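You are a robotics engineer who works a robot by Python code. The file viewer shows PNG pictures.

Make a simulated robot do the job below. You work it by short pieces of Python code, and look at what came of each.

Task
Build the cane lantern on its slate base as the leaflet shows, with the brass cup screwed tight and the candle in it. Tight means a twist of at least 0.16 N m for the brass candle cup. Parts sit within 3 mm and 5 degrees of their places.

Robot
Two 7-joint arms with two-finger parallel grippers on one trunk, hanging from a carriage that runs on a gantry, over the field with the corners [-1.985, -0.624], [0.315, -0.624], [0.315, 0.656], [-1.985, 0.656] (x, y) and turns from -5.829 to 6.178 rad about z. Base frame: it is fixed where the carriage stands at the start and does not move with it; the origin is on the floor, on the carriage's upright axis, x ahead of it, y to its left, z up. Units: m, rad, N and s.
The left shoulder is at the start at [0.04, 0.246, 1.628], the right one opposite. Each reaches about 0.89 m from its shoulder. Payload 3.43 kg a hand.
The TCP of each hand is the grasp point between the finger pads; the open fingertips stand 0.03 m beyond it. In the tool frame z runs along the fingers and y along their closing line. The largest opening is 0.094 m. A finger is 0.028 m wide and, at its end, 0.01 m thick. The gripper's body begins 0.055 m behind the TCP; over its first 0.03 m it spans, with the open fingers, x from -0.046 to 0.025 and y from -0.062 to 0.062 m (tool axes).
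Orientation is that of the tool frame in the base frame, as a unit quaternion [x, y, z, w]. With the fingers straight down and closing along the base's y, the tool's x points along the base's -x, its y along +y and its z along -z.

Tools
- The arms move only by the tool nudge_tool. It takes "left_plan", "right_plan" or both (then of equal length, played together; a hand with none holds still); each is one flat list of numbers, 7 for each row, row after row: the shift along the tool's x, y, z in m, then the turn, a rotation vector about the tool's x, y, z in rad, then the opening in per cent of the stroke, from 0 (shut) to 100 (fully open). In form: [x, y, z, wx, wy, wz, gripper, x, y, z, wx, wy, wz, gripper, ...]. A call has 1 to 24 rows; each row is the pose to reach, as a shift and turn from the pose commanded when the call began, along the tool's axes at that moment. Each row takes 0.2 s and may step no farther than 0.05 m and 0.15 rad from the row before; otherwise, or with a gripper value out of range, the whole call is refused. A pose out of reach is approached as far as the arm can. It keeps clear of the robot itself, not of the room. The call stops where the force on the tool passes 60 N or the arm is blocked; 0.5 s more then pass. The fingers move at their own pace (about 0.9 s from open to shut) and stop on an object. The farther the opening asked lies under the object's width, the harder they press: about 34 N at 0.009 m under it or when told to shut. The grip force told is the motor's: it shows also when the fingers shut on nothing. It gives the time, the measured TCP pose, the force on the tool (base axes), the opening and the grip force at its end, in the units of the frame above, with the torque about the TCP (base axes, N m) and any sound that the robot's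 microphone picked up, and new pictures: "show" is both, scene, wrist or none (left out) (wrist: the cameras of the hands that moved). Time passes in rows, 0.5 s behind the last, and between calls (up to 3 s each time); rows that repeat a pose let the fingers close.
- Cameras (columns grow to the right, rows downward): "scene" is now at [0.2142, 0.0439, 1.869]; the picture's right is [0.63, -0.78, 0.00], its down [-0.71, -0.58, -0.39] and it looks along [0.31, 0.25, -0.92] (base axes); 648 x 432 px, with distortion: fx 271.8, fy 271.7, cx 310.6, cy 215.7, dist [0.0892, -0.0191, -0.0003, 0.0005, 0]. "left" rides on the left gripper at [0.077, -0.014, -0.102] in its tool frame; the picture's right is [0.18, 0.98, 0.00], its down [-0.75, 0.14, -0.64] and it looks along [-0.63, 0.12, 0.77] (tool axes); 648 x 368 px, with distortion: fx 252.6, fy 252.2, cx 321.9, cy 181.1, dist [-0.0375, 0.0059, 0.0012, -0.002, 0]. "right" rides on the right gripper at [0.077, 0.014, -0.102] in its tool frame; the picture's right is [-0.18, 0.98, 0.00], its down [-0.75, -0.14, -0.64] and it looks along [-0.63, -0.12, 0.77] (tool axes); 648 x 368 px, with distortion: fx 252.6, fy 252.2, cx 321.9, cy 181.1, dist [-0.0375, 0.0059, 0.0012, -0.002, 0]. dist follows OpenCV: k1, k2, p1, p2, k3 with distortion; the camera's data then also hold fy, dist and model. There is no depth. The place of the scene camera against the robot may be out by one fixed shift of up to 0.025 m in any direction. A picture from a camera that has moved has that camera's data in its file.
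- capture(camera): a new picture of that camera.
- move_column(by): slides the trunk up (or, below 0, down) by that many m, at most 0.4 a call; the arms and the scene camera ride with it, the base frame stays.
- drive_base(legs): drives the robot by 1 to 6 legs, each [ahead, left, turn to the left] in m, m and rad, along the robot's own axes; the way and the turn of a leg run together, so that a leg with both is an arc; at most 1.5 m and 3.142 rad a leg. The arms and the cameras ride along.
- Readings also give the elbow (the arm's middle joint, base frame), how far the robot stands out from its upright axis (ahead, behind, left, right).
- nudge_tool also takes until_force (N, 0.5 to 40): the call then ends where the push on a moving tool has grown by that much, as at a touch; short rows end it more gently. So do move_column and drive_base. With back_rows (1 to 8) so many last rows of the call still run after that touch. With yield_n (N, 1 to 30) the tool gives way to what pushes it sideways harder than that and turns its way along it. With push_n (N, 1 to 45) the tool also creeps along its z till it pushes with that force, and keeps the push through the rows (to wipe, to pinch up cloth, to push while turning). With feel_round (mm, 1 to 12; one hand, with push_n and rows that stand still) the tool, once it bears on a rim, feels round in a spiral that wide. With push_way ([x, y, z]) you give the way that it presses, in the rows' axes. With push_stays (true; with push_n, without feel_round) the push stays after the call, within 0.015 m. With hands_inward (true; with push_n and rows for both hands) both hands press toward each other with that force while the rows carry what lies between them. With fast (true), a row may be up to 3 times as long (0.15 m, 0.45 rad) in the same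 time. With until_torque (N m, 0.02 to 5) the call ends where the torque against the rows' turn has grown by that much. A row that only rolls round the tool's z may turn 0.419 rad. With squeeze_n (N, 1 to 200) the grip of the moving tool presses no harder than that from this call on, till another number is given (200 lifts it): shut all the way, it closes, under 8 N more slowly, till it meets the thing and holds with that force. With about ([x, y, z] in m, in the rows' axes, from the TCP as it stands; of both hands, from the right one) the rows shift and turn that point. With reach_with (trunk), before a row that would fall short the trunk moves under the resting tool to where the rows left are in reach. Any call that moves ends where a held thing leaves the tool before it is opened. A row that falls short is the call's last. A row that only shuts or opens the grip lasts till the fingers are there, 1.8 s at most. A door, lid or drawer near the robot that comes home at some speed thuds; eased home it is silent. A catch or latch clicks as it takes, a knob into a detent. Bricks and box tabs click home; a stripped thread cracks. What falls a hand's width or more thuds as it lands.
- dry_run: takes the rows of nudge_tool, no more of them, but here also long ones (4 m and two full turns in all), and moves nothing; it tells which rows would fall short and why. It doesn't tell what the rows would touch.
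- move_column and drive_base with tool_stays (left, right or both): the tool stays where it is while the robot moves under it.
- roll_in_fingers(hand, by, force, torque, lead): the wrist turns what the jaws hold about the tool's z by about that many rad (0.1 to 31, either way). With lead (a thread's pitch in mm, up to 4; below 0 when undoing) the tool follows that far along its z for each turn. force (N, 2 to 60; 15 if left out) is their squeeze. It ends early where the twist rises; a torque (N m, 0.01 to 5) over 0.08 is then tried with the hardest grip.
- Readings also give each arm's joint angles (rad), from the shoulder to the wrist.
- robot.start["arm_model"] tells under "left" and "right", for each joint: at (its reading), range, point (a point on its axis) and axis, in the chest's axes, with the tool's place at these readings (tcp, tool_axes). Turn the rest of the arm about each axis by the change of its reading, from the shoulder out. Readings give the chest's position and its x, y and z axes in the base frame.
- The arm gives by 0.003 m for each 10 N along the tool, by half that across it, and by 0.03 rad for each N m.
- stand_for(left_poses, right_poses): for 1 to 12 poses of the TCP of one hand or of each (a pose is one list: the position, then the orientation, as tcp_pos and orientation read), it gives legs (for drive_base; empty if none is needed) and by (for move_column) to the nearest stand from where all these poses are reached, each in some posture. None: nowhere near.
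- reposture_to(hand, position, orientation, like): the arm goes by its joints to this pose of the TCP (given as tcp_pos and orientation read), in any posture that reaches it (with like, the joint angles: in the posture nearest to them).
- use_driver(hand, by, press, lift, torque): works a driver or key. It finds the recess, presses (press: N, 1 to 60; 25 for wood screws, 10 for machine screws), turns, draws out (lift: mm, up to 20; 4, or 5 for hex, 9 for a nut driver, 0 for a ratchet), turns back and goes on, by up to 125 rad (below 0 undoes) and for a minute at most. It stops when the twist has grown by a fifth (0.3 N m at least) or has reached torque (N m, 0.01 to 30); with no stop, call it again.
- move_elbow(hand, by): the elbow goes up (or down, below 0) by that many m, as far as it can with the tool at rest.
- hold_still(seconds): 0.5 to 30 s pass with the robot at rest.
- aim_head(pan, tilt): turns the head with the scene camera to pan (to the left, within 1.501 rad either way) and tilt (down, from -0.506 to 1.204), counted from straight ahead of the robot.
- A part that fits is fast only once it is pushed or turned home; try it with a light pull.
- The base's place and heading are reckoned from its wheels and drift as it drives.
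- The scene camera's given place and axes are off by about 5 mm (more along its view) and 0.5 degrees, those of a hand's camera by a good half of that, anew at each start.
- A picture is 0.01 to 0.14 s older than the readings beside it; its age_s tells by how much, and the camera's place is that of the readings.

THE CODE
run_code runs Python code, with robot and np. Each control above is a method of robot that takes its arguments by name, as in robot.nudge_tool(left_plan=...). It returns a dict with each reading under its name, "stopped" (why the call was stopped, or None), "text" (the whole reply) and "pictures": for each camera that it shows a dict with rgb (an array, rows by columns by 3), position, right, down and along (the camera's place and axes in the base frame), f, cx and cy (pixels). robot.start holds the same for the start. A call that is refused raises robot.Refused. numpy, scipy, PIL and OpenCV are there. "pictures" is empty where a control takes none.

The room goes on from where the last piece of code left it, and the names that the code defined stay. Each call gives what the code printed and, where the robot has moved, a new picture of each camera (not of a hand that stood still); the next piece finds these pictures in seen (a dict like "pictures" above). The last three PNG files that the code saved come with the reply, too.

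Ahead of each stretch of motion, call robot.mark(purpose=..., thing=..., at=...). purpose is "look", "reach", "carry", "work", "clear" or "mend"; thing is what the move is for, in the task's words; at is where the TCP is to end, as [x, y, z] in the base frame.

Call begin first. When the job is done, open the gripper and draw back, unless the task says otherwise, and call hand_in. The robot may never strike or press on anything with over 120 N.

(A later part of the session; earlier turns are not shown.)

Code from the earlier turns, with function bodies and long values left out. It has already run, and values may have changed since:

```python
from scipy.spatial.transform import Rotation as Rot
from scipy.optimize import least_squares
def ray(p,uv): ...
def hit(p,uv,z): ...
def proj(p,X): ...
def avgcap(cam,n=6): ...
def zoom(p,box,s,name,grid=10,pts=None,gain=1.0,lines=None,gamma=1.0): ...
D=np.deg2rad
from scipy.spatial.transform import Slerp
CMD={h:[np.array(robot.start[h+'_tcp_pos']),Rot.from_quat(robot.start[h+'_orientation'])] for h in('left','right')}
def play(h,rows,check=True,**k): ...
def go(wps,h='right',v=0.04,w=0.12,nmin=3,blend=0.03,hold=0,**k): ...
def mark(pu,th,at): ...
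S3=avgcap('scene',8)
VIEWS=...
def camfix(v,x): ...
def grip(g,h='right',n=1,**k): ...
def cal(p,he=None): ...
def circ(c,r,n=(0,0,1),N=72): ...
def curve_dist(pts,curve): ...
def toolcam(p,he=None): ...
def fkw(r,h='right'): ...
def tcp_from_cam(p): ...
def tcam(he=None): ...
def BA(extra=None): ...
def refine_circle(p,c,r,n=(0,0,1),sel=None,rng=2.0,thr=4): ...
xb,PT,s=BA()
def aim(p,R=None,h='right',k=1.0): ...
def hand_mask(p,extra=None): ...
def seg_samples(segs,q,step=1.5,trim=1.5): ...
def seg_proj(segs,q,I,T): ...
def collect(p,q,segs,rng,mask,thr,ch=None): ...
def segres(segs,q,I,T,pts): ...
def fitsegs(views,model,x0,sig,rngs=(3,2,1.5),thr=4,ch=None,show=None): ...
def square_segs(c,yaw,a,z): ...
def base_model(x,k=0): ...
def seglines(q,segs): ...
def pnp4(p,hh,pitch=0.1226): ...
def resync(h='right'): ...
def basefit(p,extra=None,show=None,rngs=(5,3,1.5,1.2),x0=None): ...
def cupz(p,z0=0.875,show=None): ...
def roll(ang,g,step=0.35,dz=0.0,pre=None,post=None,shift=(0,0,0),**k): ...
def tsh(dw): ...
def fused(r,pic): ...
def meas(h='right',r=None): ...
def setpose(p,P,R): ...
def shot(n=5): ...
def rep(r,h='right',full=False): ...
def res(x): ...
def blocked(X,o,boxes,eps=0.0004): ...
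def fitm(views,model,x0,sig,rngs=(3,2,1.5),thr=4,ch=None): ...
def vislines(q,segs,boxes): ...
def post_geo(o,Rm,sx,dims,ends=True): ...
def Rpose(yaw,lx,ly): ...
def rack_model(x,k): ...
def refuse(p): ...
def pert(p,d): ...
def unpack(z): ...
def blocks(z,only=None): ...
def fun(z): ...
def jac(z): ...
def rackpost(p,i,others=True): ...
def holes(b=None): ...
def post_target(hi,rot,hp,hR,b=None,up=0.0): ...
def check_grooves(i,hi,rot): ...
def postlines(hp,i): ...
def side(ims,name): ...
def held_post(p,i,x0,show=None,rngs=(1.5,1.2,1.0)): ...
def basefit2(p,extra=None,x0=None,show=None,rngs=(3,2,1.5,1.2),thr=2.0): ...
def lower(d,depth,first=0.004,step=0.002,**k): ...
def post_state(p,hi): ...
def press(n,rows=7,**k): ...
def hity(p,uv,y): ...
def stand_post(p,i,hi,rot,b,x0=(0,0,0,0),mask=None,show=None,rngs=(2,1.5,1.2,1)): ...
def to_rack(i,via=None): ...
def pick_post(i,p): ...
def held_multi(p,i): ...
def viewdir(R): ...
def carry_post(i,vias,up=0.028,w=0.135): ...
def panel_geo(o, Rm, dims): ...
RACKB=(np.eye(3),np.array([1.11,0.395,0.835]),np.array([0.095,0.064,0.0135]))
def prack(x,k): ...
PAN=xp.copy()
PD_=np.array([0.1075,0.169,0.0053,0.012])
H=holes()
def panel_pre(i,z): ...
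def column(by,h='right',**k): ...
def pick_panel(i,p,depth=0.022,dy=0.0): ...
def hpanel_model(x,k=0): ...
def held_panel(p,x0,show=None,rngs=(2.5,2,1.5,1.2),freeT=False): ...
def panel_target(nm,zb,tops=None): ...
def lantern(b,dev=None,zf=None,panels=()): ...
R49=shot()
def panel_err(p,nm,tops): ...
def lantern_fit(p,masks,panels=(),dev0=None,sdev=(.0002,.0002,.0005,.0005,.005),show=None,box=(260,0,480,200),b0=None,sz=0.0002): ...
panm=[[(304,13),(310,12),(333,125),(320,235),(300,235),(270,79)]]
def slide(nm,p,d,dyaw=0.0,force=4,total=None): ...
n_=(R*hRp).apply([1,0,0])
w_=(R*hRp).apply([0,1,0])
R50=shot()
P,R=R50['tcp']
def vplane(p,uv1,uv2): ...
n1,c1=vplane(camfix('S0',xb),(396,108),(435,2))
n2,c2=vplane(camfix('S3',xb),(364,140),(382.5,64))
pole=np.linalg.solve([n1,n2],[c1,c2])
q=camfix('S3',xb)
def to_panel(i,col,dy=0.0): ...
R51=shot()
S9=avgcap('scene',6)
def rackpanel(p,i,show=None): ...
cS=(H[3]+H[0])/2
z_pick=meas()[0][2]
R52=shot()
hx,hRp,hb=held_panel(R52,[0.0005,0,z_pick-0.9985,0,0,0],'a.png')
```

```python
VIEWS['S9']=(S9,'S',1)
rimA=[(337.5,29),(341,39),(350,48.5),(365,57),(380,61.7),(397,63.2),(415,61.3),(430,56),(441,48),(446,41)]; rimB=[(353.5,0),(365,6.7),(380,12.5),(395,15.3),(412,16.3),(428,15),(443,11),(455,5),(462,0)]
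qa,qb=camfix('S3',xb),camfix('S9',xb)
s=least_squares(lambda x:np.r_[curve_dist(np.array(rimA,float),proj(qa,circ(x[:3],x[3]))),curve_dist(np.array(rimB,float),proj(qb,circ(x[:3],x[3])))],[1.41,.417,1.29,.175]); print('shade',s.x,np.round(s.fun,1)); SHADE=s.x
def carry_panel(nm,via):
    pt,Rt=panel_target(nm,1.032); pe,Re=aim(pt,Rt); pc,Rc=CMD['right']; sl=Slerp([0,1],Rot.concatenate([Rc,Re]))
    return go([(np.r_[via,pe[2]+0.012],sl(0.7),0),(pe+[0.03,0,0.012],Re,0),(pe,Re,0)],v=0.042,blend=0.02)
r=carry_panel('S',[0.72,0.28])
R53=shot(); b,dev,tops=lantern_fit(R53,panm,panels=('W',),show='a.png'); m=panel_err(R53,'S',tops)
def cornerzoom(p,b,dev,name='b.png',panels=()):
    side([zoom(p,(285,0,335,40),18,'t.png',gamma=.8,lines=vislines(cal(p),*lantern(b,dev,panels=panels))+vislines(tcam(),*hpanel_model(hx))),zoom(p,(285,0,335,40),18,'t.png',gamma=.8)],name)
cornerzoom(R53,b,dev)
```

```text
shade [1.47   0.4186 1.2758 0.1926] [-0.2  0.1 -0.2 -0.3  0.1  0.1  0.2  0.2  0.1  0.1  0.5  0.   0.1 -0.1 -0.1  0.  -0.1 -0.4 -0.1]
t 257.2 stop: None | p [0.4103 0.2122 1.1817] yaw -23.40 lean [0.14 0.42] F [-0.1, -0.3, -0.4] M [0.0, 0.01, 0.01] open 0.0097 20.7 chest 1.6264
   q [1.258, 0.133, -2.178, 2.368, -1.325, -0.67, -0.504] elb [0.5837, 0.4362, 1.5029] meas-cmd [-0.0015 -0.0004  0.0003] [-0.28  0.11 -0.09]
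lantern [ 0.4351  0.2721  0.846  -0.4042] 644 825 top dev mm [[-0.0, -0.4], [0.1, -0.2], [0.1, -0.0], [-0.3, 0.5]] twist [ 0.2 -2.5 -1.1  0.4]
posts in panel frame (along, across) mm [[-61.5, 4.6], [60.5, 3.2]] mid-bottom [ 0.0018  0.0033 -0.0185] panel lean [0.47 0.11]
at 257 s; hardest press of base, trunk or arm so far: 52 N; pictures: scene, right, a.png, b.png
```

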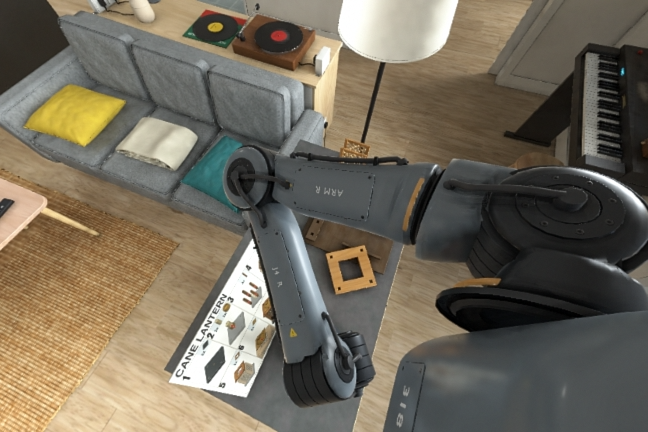

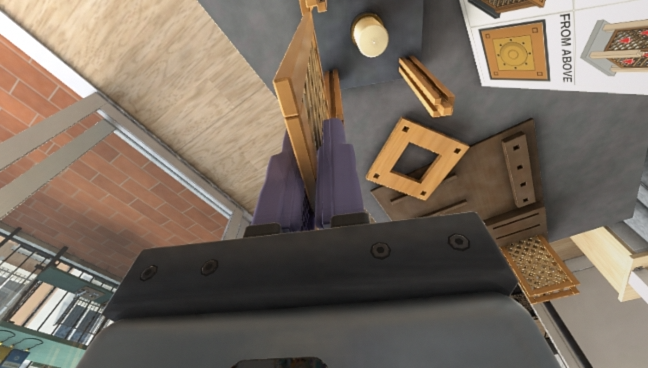

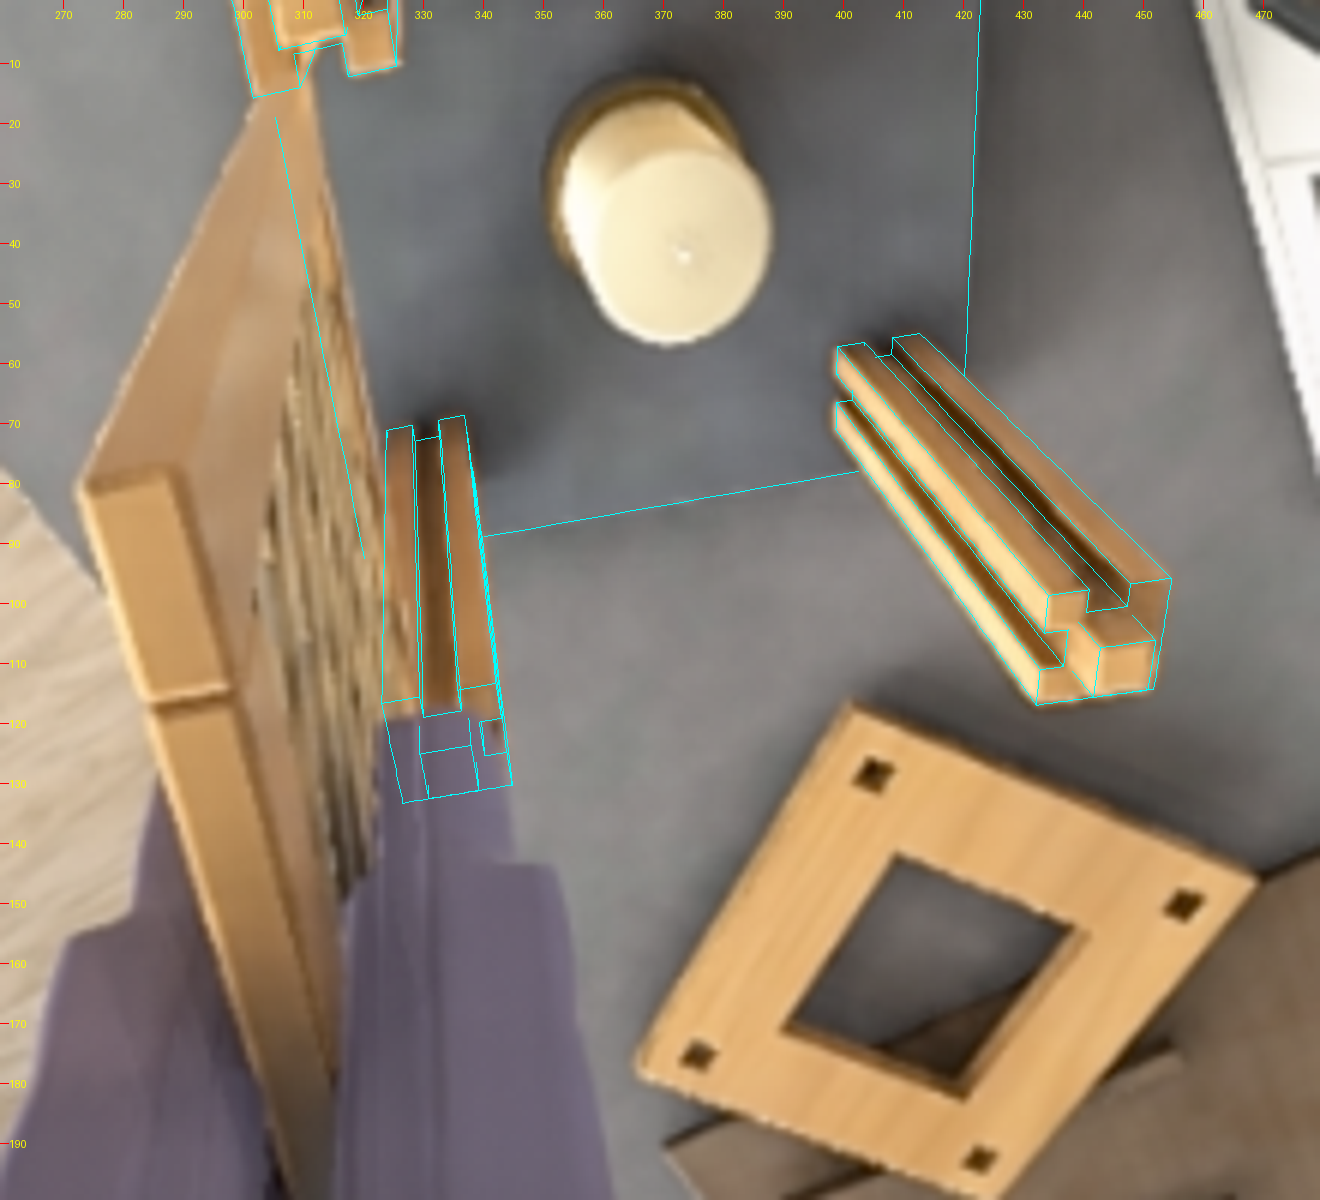

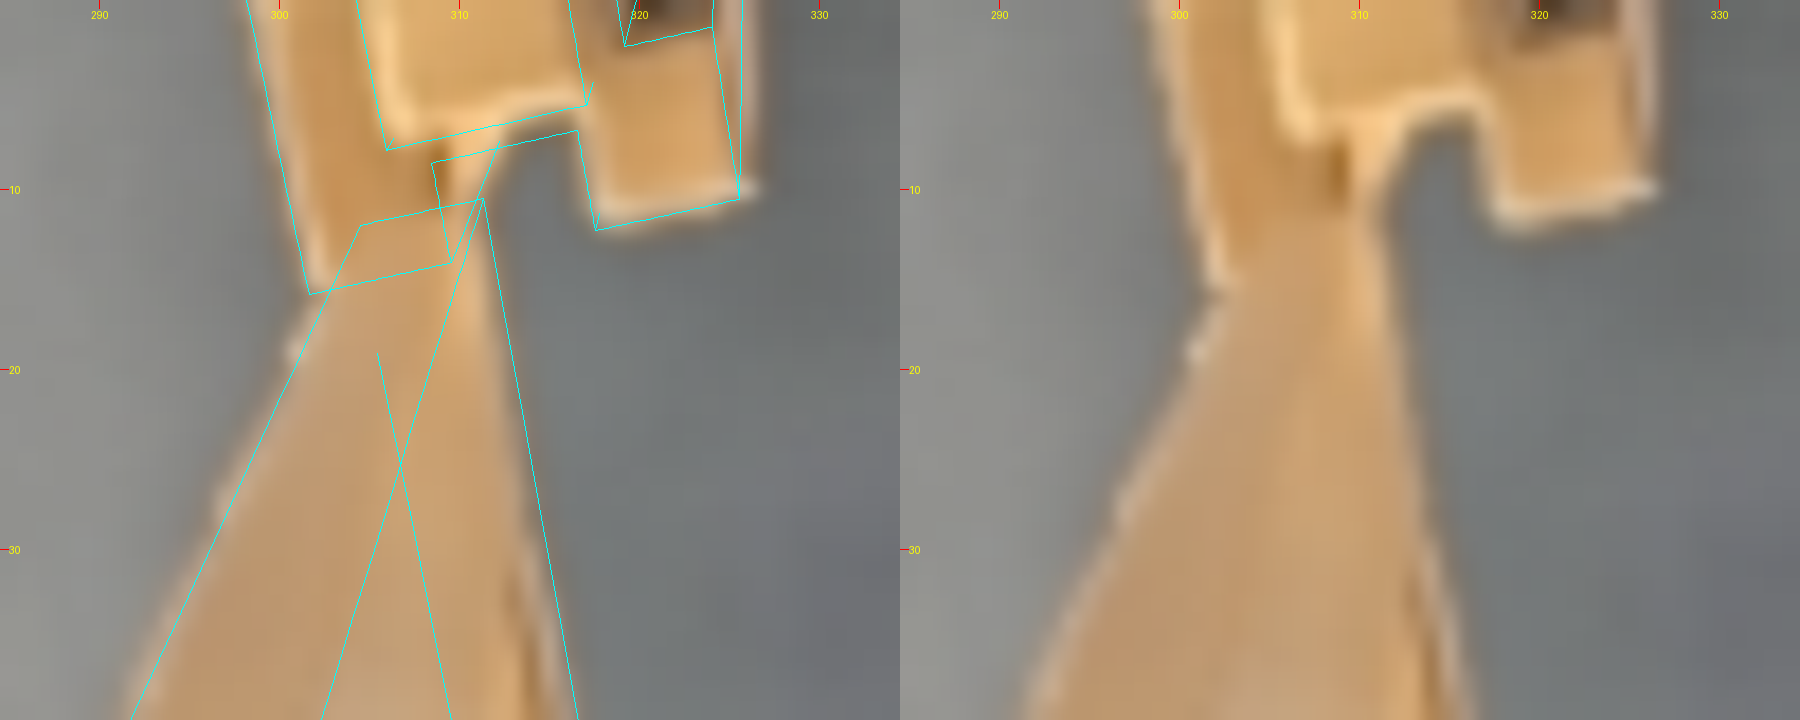

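```python
def slide(nm,p,d,dyaw=0.0,force=4,total=None):
    pc,Rc=CMD['right']; Rn=Rot.from_euler('z',dyaw)*Rc; d=np.array([d[0],d[1],0.]); P,R=p['tcp']
    total=total or (P+R.apply(hb))[2]-0.8462+0.003
    zs=[0.001,0.003,0.006,0.009,0.012,0.015,0.018,0.021,0.025]+list(np.linspace(0.025,total-0.012,11)[1:])+[total-0.008,total-0.005,total-0.002,total]
    return play('right',[(pc+d+[0,0,-z],Rn,0) for z in zs],until_force=force)
r=slide('S',R53,m,dyaw=D(0.5))
R54=shot(); P,R=R54['tcp']; print('panel bottom z',(P+R.apply(hb))[2], 'rise from pick',P[2]-z_pick)
zoom(R54,(220,0,420,240),5,'a.png',gamma=.8)
```

```text
t 266.5 stop: stopped in row 23 (right hand): the force on the tool changed by as much as was asked; the commanded pose now lies on the row's line, as far along as the tool got | p [0.4114 0.2168 0.9946] yaw -22.80 lean [0.08 0.44] F [-0.8, -0.4, 0.3] M [0.01, 0.03, -0.01] open 0.0097 21.0 chest 1.6259
   q [0.829, 0.346, -2.192, 1.789, -0.789, -0.845, -1.443] elb [0.6555, 0.3459, 1.3912] meas-cmd [-0.0022  0.0008  0.0054] [-0.3   0.06  0.02]
panel bottom z 0.8482944572663663 rise from pick 0.01876532023008315
at 266 s; hardest press of base, trunk or arm so far: 52 N; pictures: scene, right, a.png
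```

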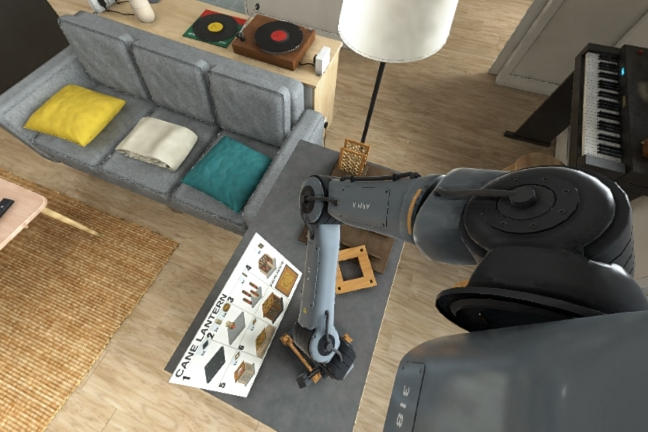

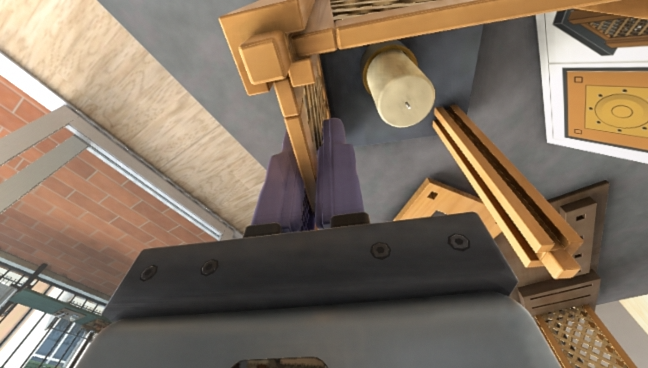

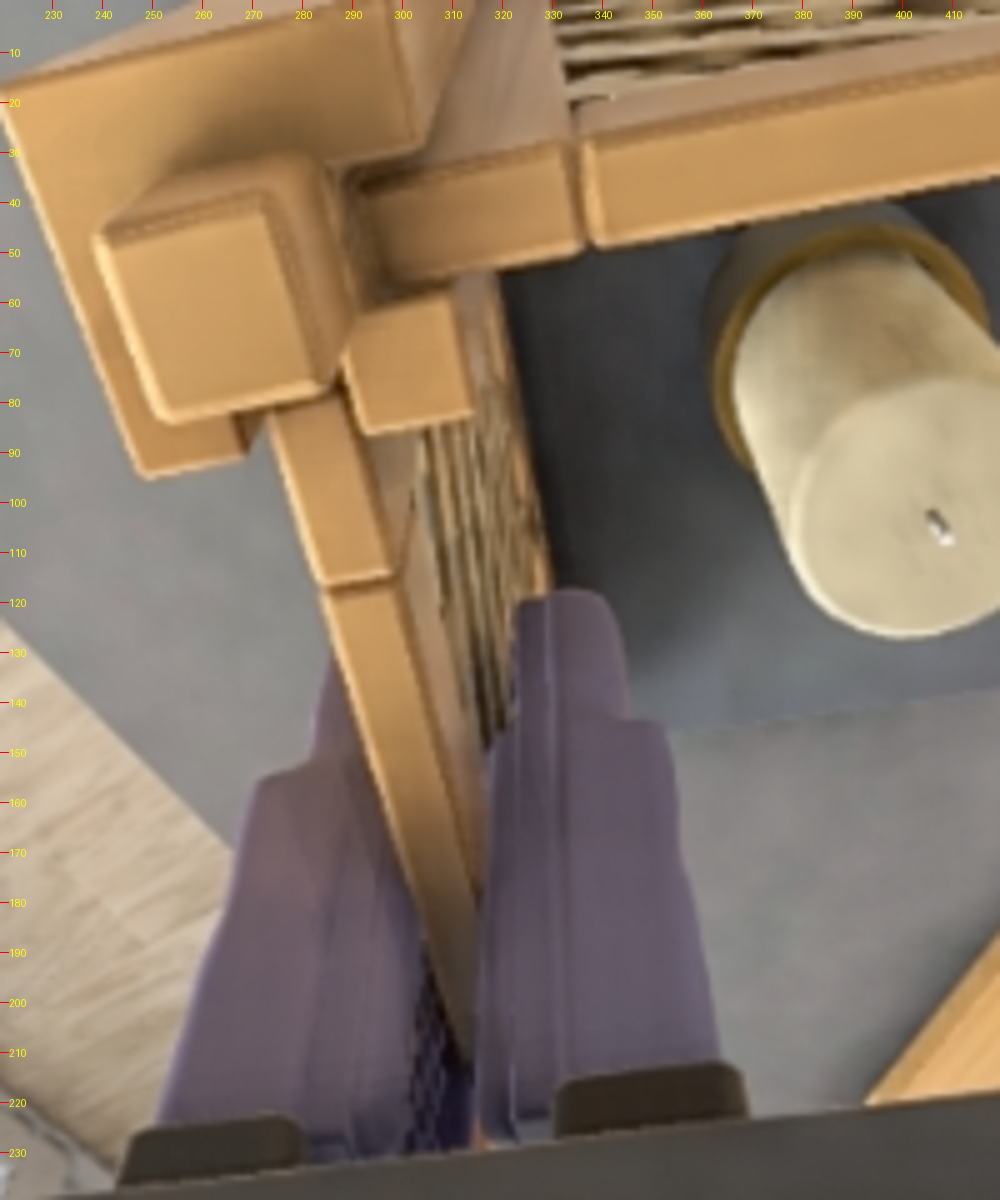

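```python
import inspect
pc,Rc=CMD['right']; mark('clear','panel 2',pc+[0,0,0.095])
r=grip(28)
r=to_panel(2,0.22)
p=shot(); top,yw,ln=rackpanel(p,2,'b.png'); print(top,np.degrees(yw),ln, p['tcp'][0])
```

```text
t 267.2 stop: None | p [0.4116 0.2169 0.9944] yaw -22.80 lean [0.07 0.43] F [-0.19, -0.07, 0.11] M [-0.02, -0.05, 0.01] open 0.0266 0.0 chest 1.6259
   q [0.829, 0.346, -2.192, 1.787, -0.789, -0.845, -1.443] elb [0.6555, 0.3459, 1.3912] meas-cmd [ 0.0002  0.0002 -0.0002] [ 0.01 -0.02 -0.01]
t 272.6 stop: None | p [1.1364 0.3956 1.2764] yaw -90.46 lean [ 0.35 -0.17] F [-0.4, -0.3, -0.1] M [0.02, -0.01, 0.02] open 0.03 0.1 chest 1.6261
   q [1.429, 1.122, -2.279, 0.307, -1.175, 0.764, -2.213] elb [0.8594, 0.2776, 1.5847] meas-cmd [ 0.0008 -0.0006 -0.0008] [ 0.16  0.33 -0.14]
t 275.9 stop: None | p [1.1365 0.3954 1.0574] yaw -90.51 lean [ 0.29 -0.18] F [0.5, 0.3, 0.1] M [-0.03, -0.02, 0.0] open 0.03 0.0 chest 1.405
   q [1.419, 1.115, -2.271, 0.288, -1.183, 0.77, -2.224] elb [0.8611, 0.2815, 1.362] meas-cmd [ 0.0008 -0.0008  0.0002] [ 0.16  0.27 -0.19]
panel 3 [0.0025 0.0019 0.     0.0026 0.0003] 270 307
[1.1334 0.3983 0.9979] -0.30228134800922984 -0.03 [1.1365 0.3954 1.0574]
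at 276 s; hardest press of base, trunk or arm so far: 52 N; pictures: scene, right, left, b.png
```

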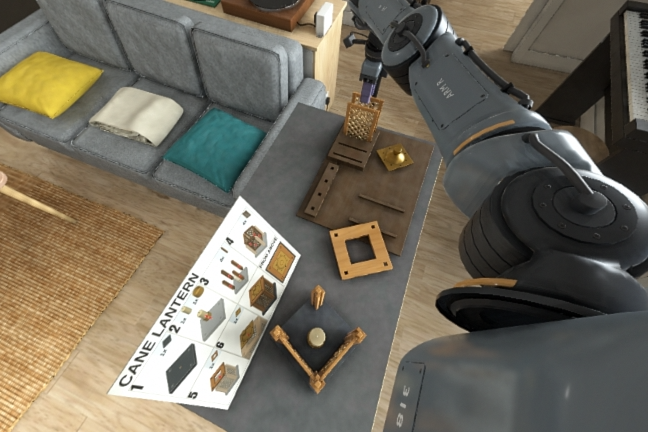

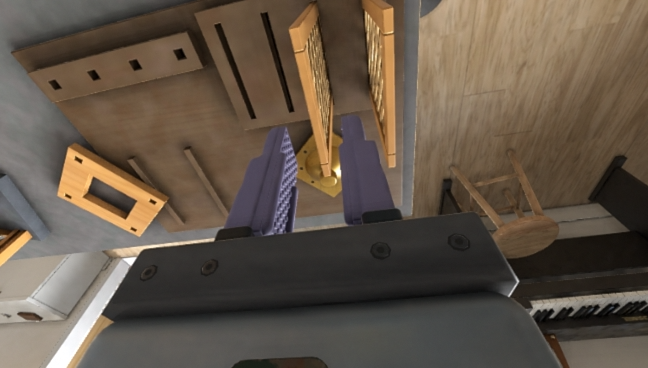

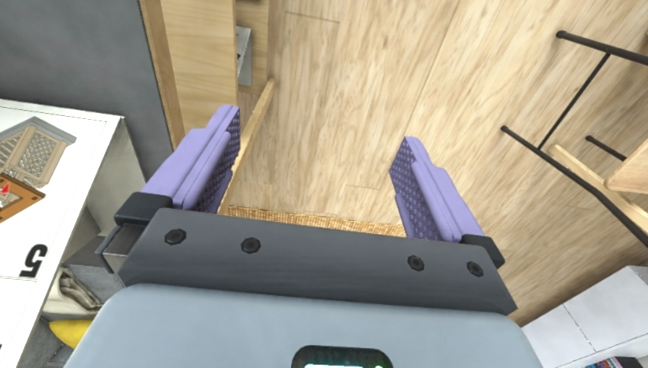

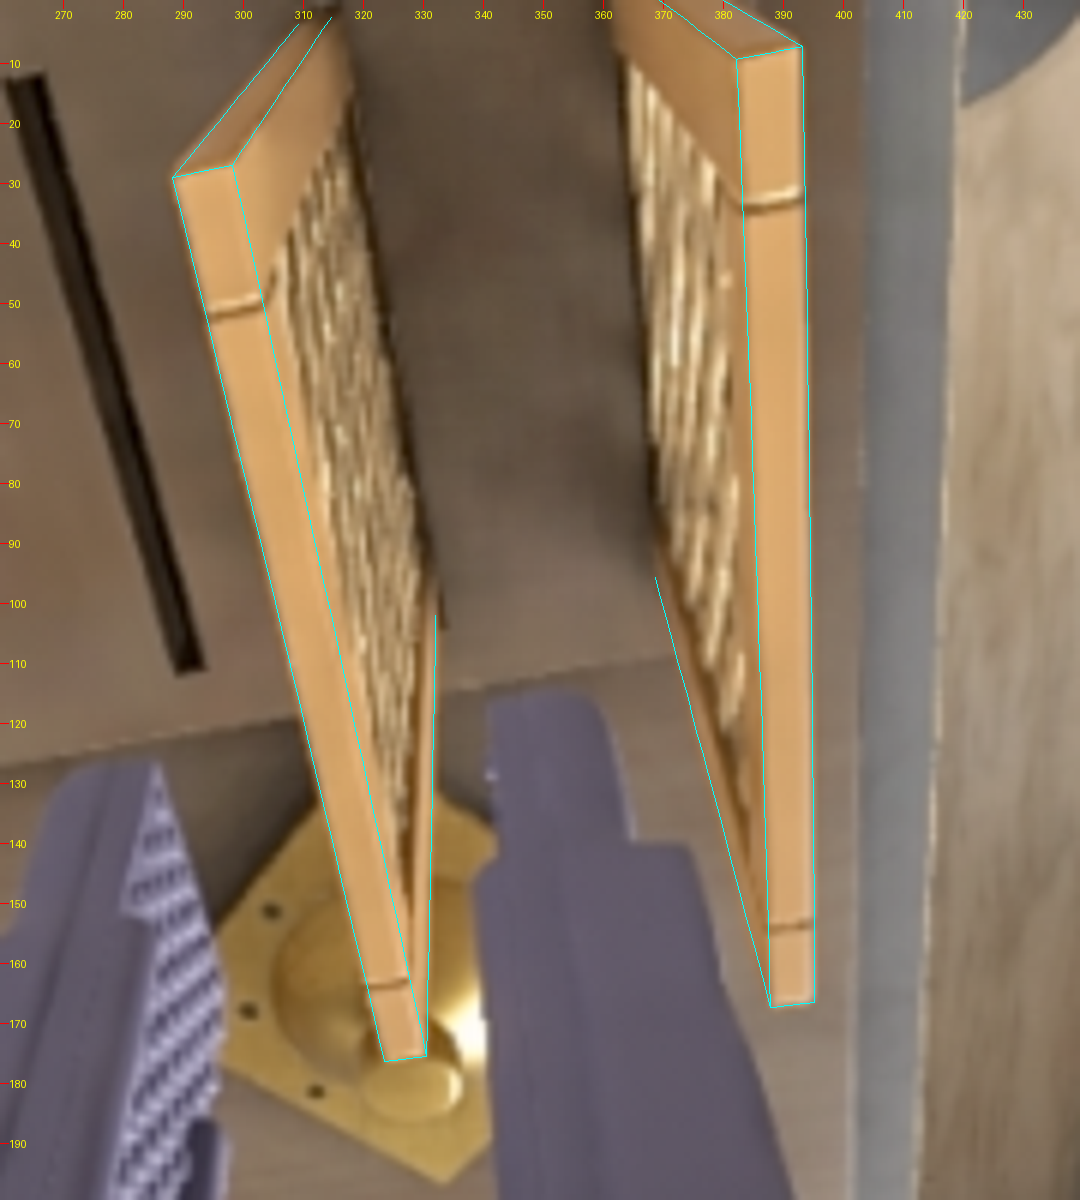

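```python
top4=rackpanel(p,3,None) if False else None
p3view=p
r=pick_panel(2,p); z_pick=meas()[0][2]; print('z_pick',z_pick)
if 0.007<r['right_opening']<0.012 and not r['stopped']:
    mark('carry','panel 3',panel_target('N',0.8462)[0])
    r=column(0.22)
    p=shot(); hx,hRp,hb=held_panel(p,[0.0005,0,z_pick-0.9985,0,0,0],'a.png')
```

```text
panel 3 [0.0025 0.0019 0.     0.0026 0.0003] 270 307
t 279.1 stop: None | p [1.1386 0.3972 0.9752] yaw -90.03 lean [-0.23  0.15] F [0.14, 0.04, -0.12] M [0.02, -0.02, 0.03] open 0.0094 23.3 chest 1.4049
   q [1.152, 1.047, -2.351, 0.269, -0.752, 0.934, -1.84] elb [0.847, 0.2821, 1.3098] meas-cmd [ 0.0013 -0.0018 -0.0006] [0.02 0.05 0.08]
z_pick 0.9751536159370301
t 282.4 stop: None | p [1.1385 0.3977 1.1943] yaw -90.05 lean [-0.28  0.2 ] F [-0.4, -0.3, -1.3] M [0.02, -0.03, 0.02] open 0.0094 23.1 chest 1.6251
   q [1.15, 1.045, -2.351, 0.265, -0.75, 0.935, -1.836] elb [0.8459, 0.2798, 1.5291] meas-cmd [ 0.0012 -0.0014 -0.0014] [-0.04 -0.01  0.06]
held panel top [ 0.0014  0.0006 -0.0235] [ 0.011   0.0413 -0.1411] T 0.005741284041409835 bottom [0.0018 0.0005 0.1455] 137 170
at 282 s; hardest press of base, trunk or arm so far: 52 N; pictures: scene, right, left, b.png, a.png
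```

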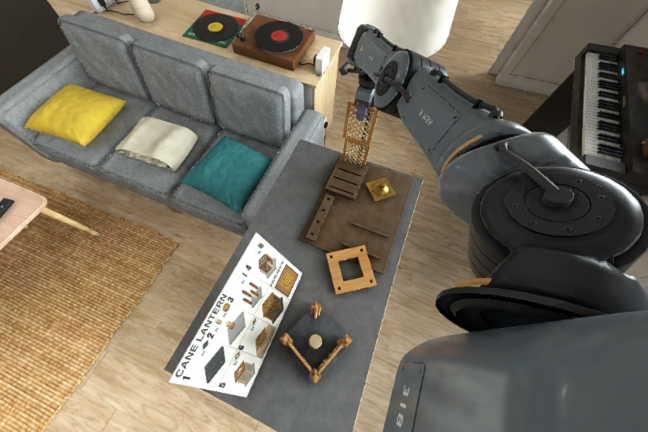

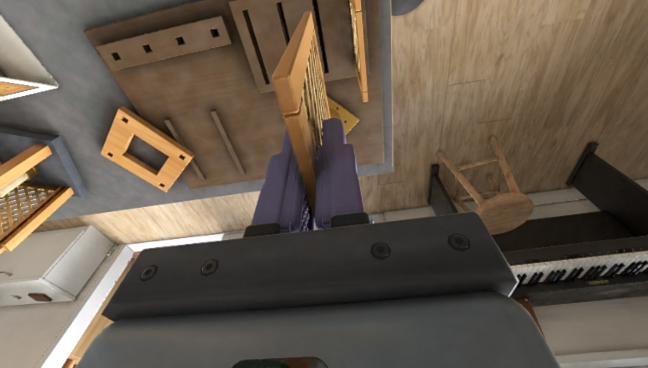

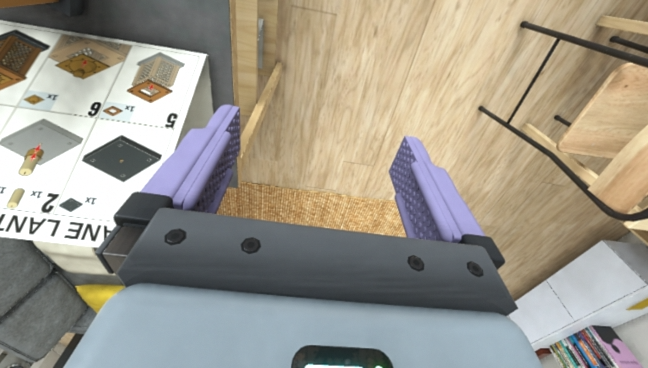

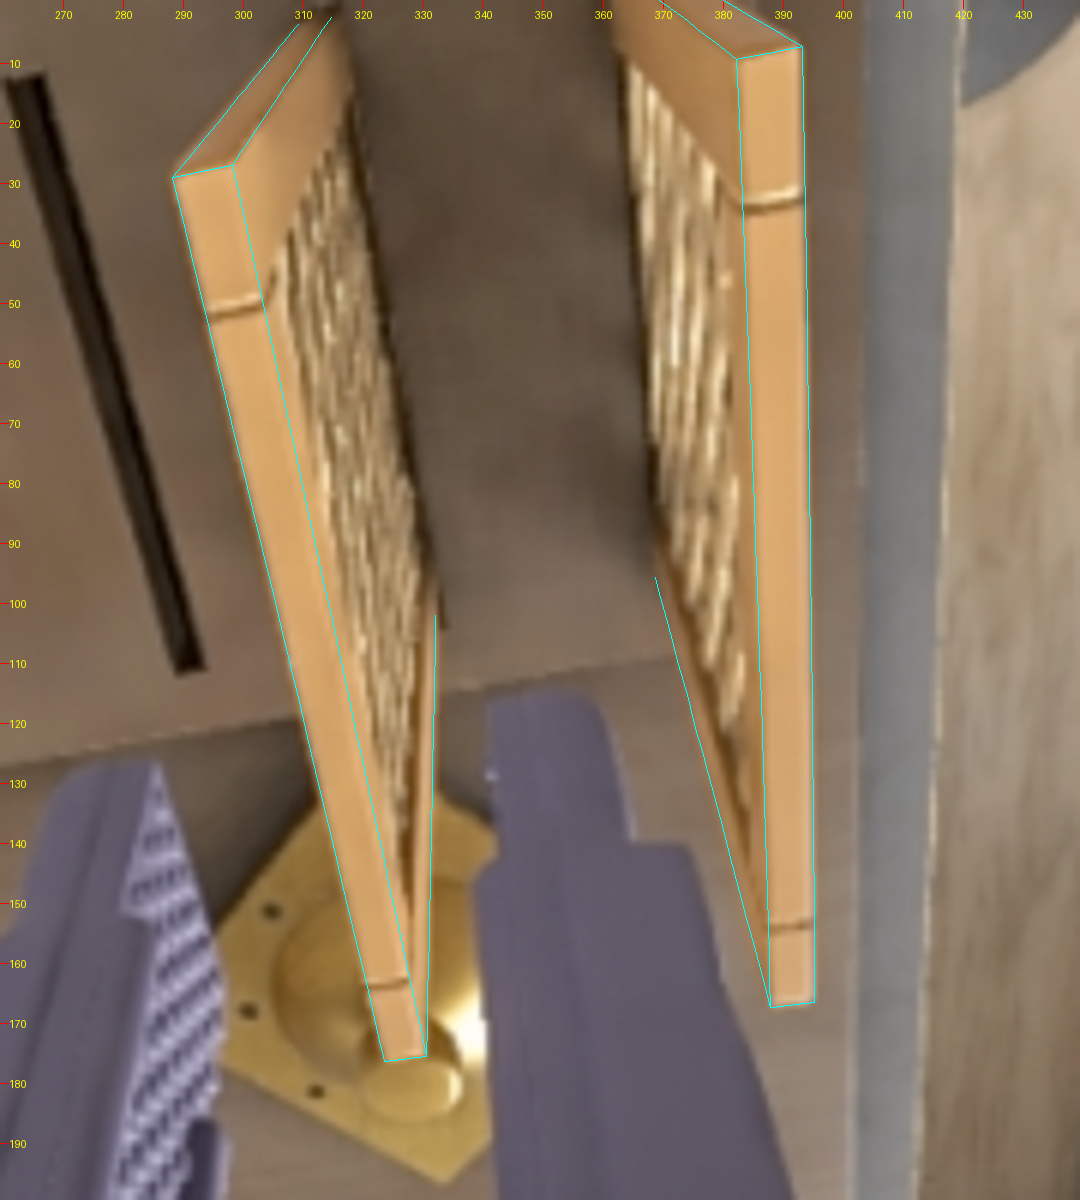

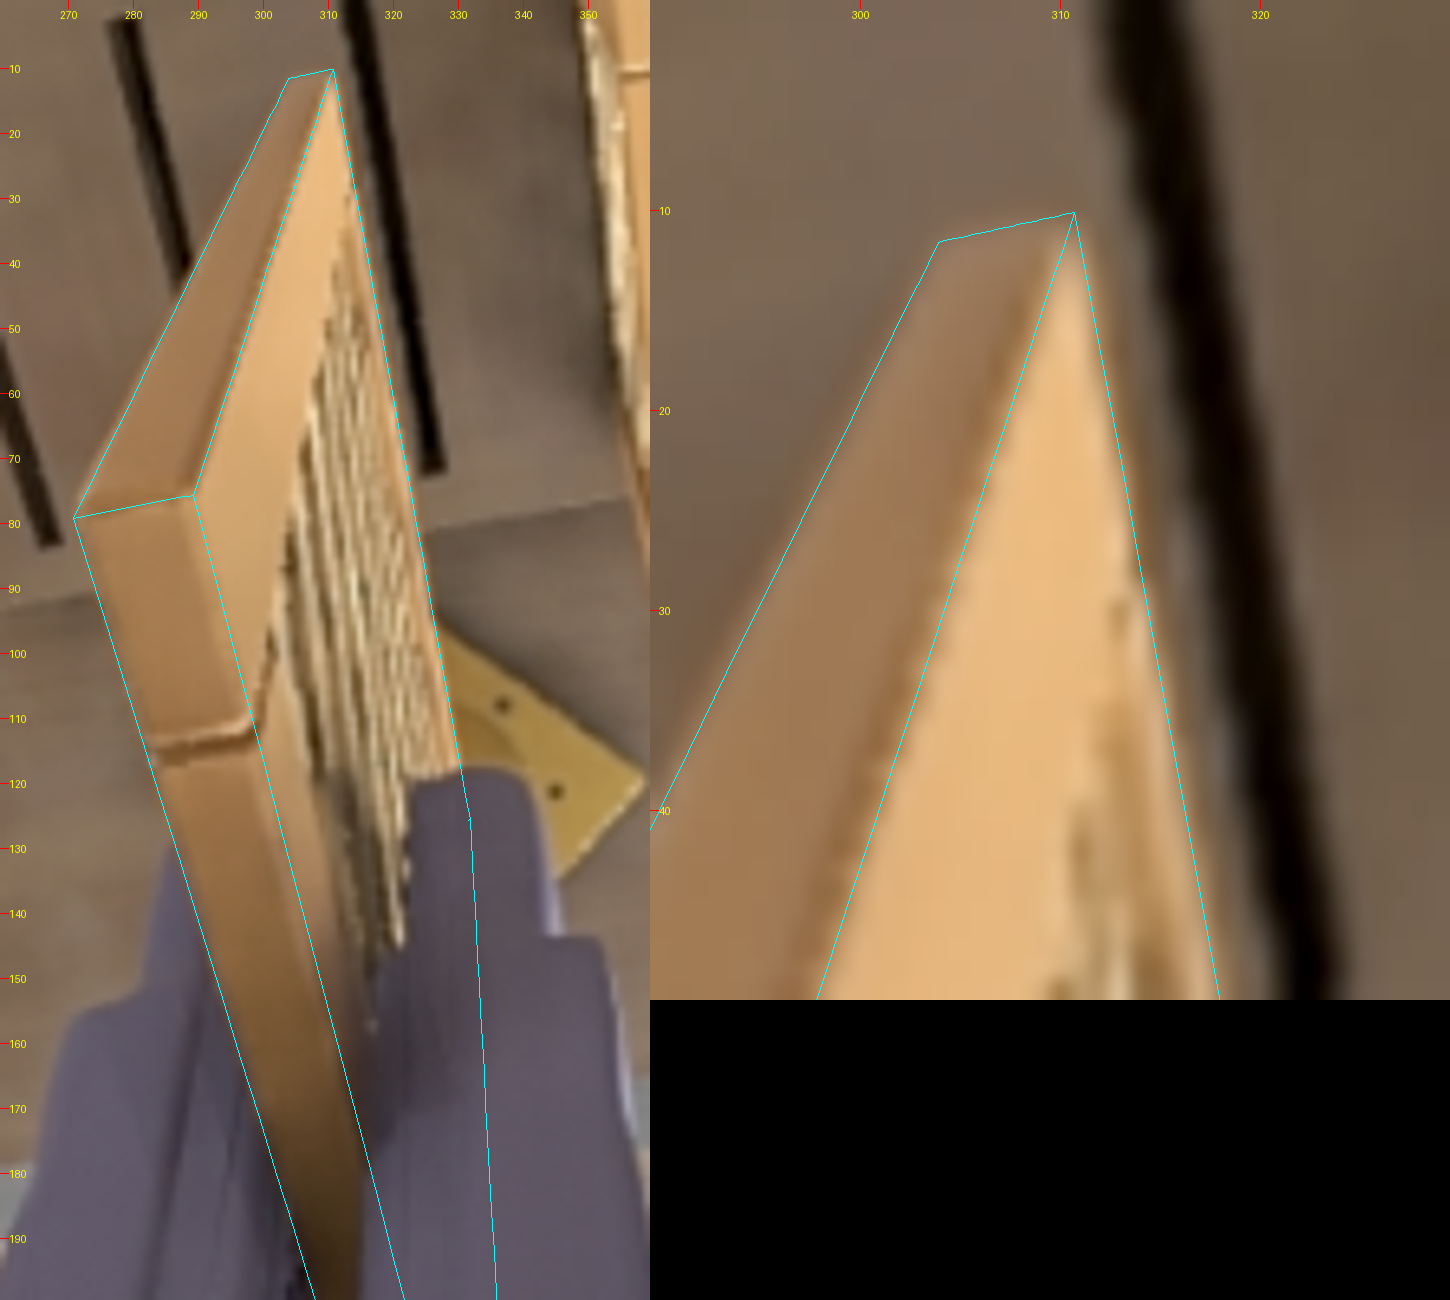

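```python
r=carry_panel('N',[0.72,0.34])
p=shot(); b,dev,tops=lantern_fit(p,panm,panels=('W','S'),show='a.png'); m=panel_err(p,'N',tops); cornerzoom(p,b,dev,panels=('W','S'))
```

```text
t 286.5 stop: None | p [0.458  0.3255 1.1804] yaw -23.43 lean [-0.02 -0.19] F [-0.5, -0.5, -0.9] M [0.0, -0.03, -0.01] open 0.0094 22.7 chest 1.6253
   q [1.288, 0.562, -1.997, 2.253, -1.258, -0.55, -1.093] elb [0.7229, 0.4025, 1.5281] meas-cmd [-0.     -0.0023  0.0015] [ 0.19  0.08 -0.16]
lantern [ 0.4346  0.2715  0.8445 -0.4038] 620 969 top dev mm [[-0.1, -0.5], [-0.1, -0.2], [0.0, -1.0], [-0.3, 0.3]] twist [ 0.5 -2.  -1.6 -0.4]
posts in panel frame (along, across) mm [[59.6, 0.9], [-63.5, 0.8]] mid-bottom [ 0.0021  0.0001 -0.0194] panel lean [ 0.12 -0.2 ]
at 287 s; hardest press of base, trunk or arm so far: 52 N; pictures: scene, right, a.png, b.png
```

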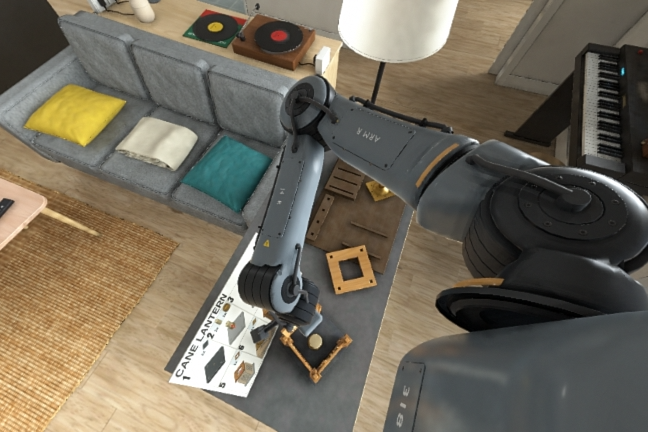

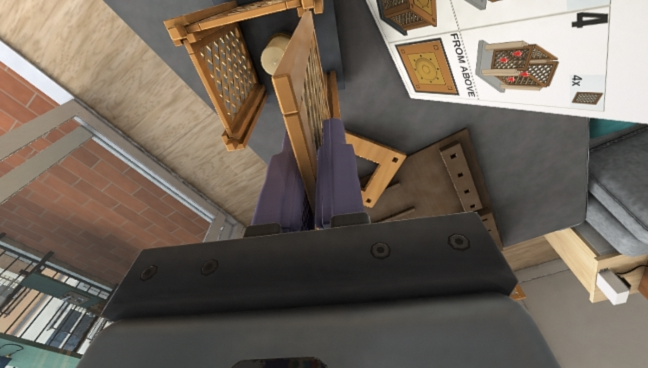

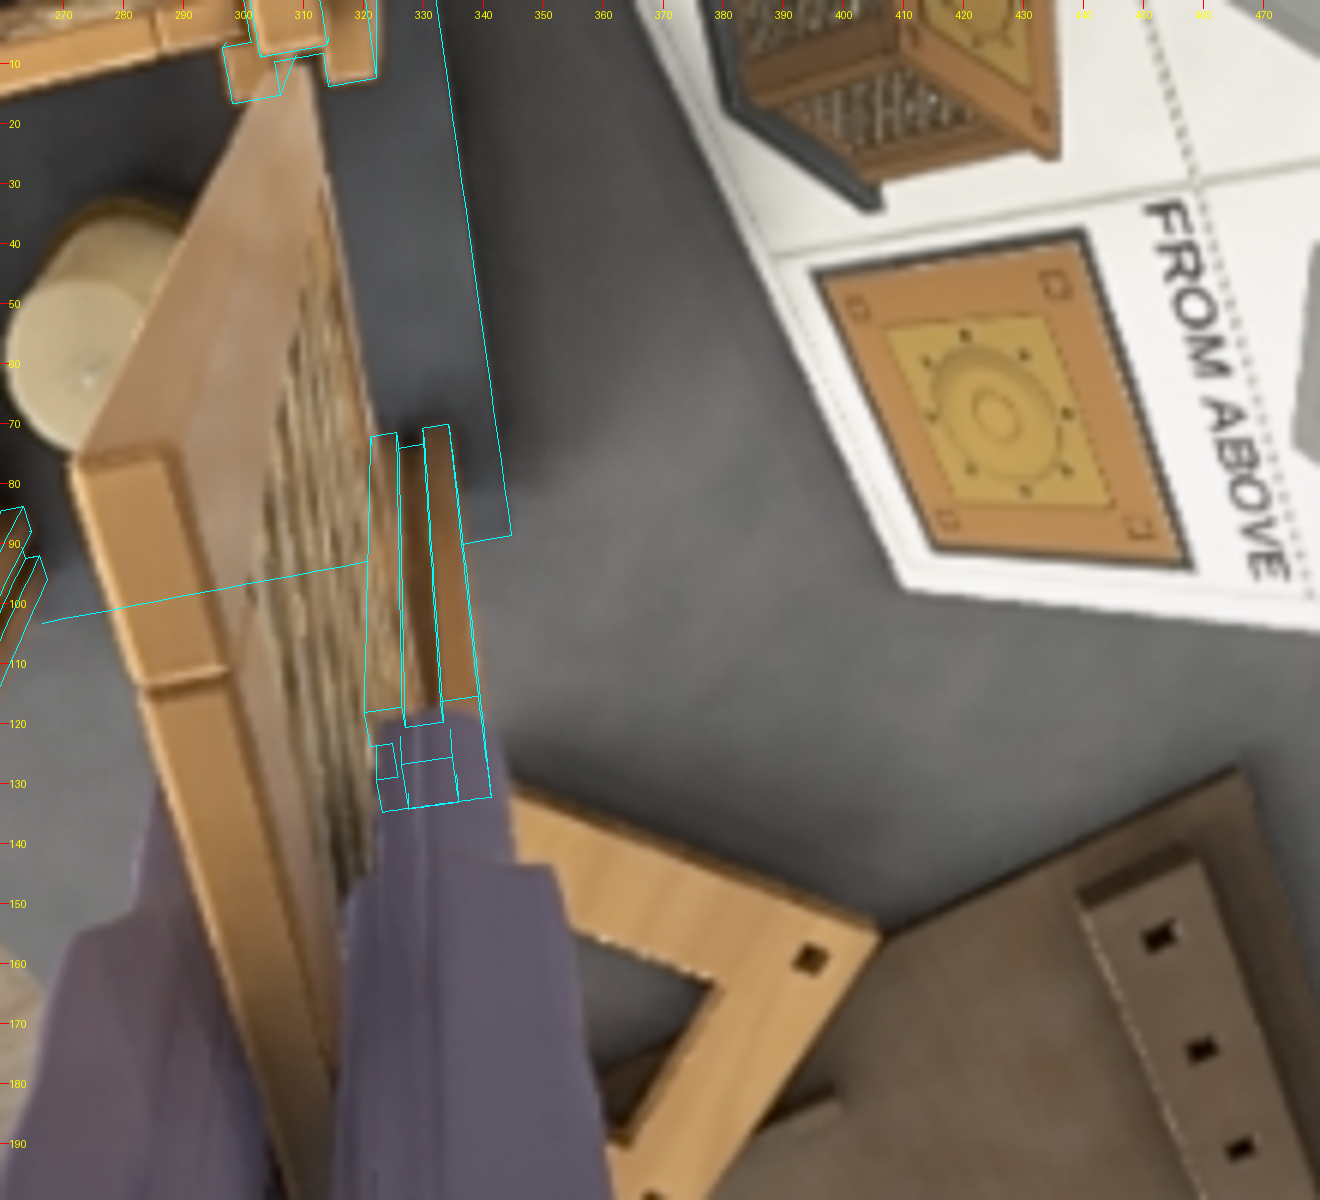

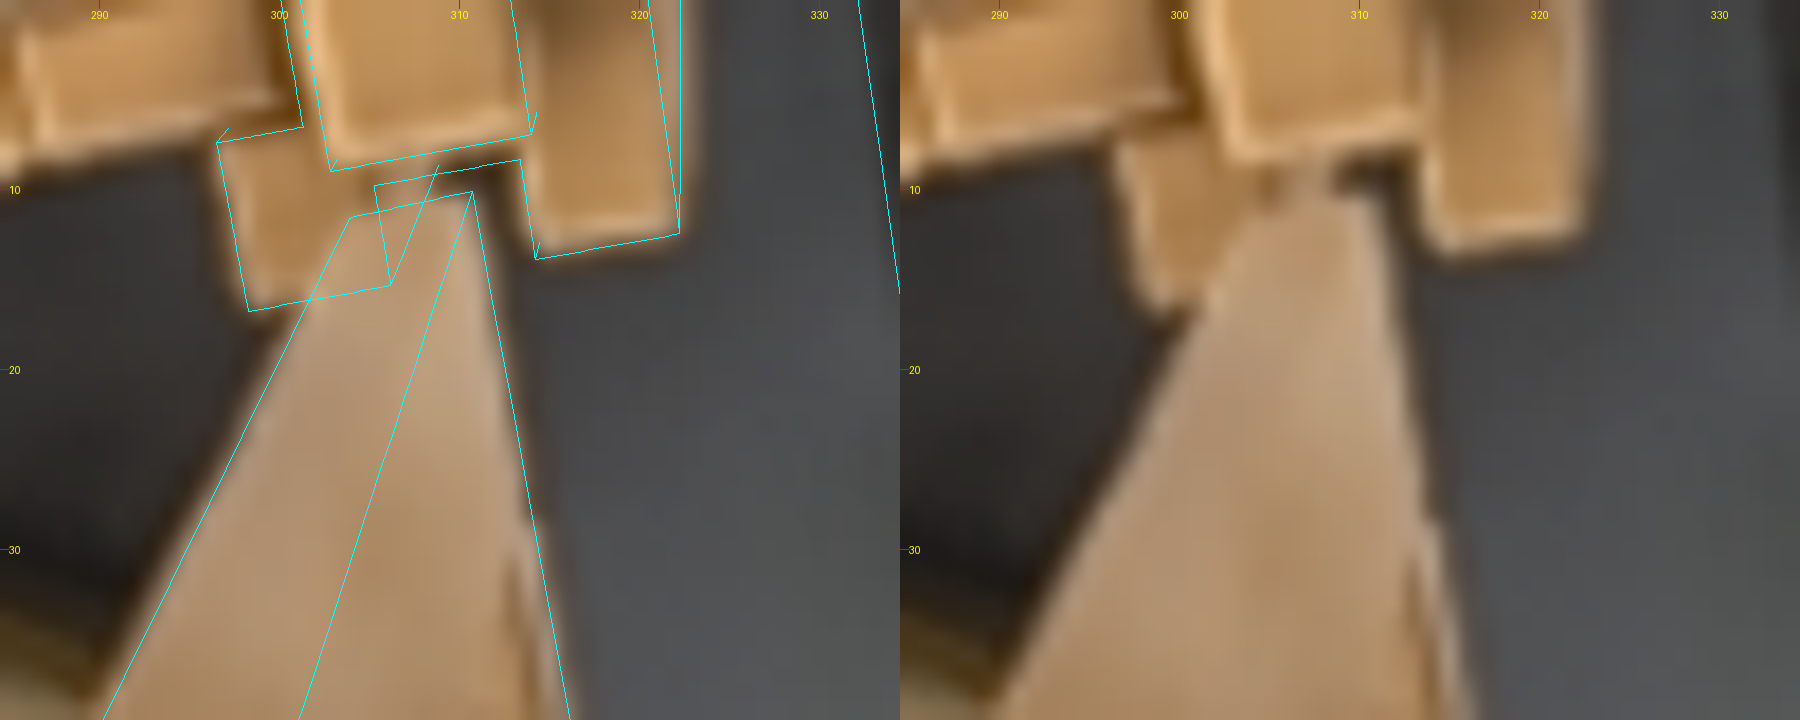

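```python
mark('carry','panel 3',panel_target('N',0.8462)[0])
r=slide('N',p,m,dyaw=0.0,total=0.1935); print('rise from pick',meas()[0][2]-z_pick)
p=shot(); zoom(p,(220,0,440,240),5,'a.png',gamma=.8)
```

```text
t 295.7 stop: stopped in row 22 (right hand): the force on the tool changed by as much as was asked; the commanded pose now lies on the row's line, as far along as the tool got | p [0.4599 0.3253 0.9946] yaw -23.46 lean [-0.02 -0.26] F [-0.7, 0.0, 0.6] M [0.03, -0.03, 0.02] open 0.0094 23.1 chest 1.6252
   q [0.96, 0.476, -2.135, 1.702, -0.752, -0.635, -1.639] elb [0.7015, 0.3641, 1.4332] meas-cmd [-0.0002 -0.0026  0.0092] [ 0.27  0.09 -0.19]
rise from pick 0.019453389623190764
at 296 s; hardest press of base, trunk or arm so far: 52 N; pictures: scene, right, a.png
```

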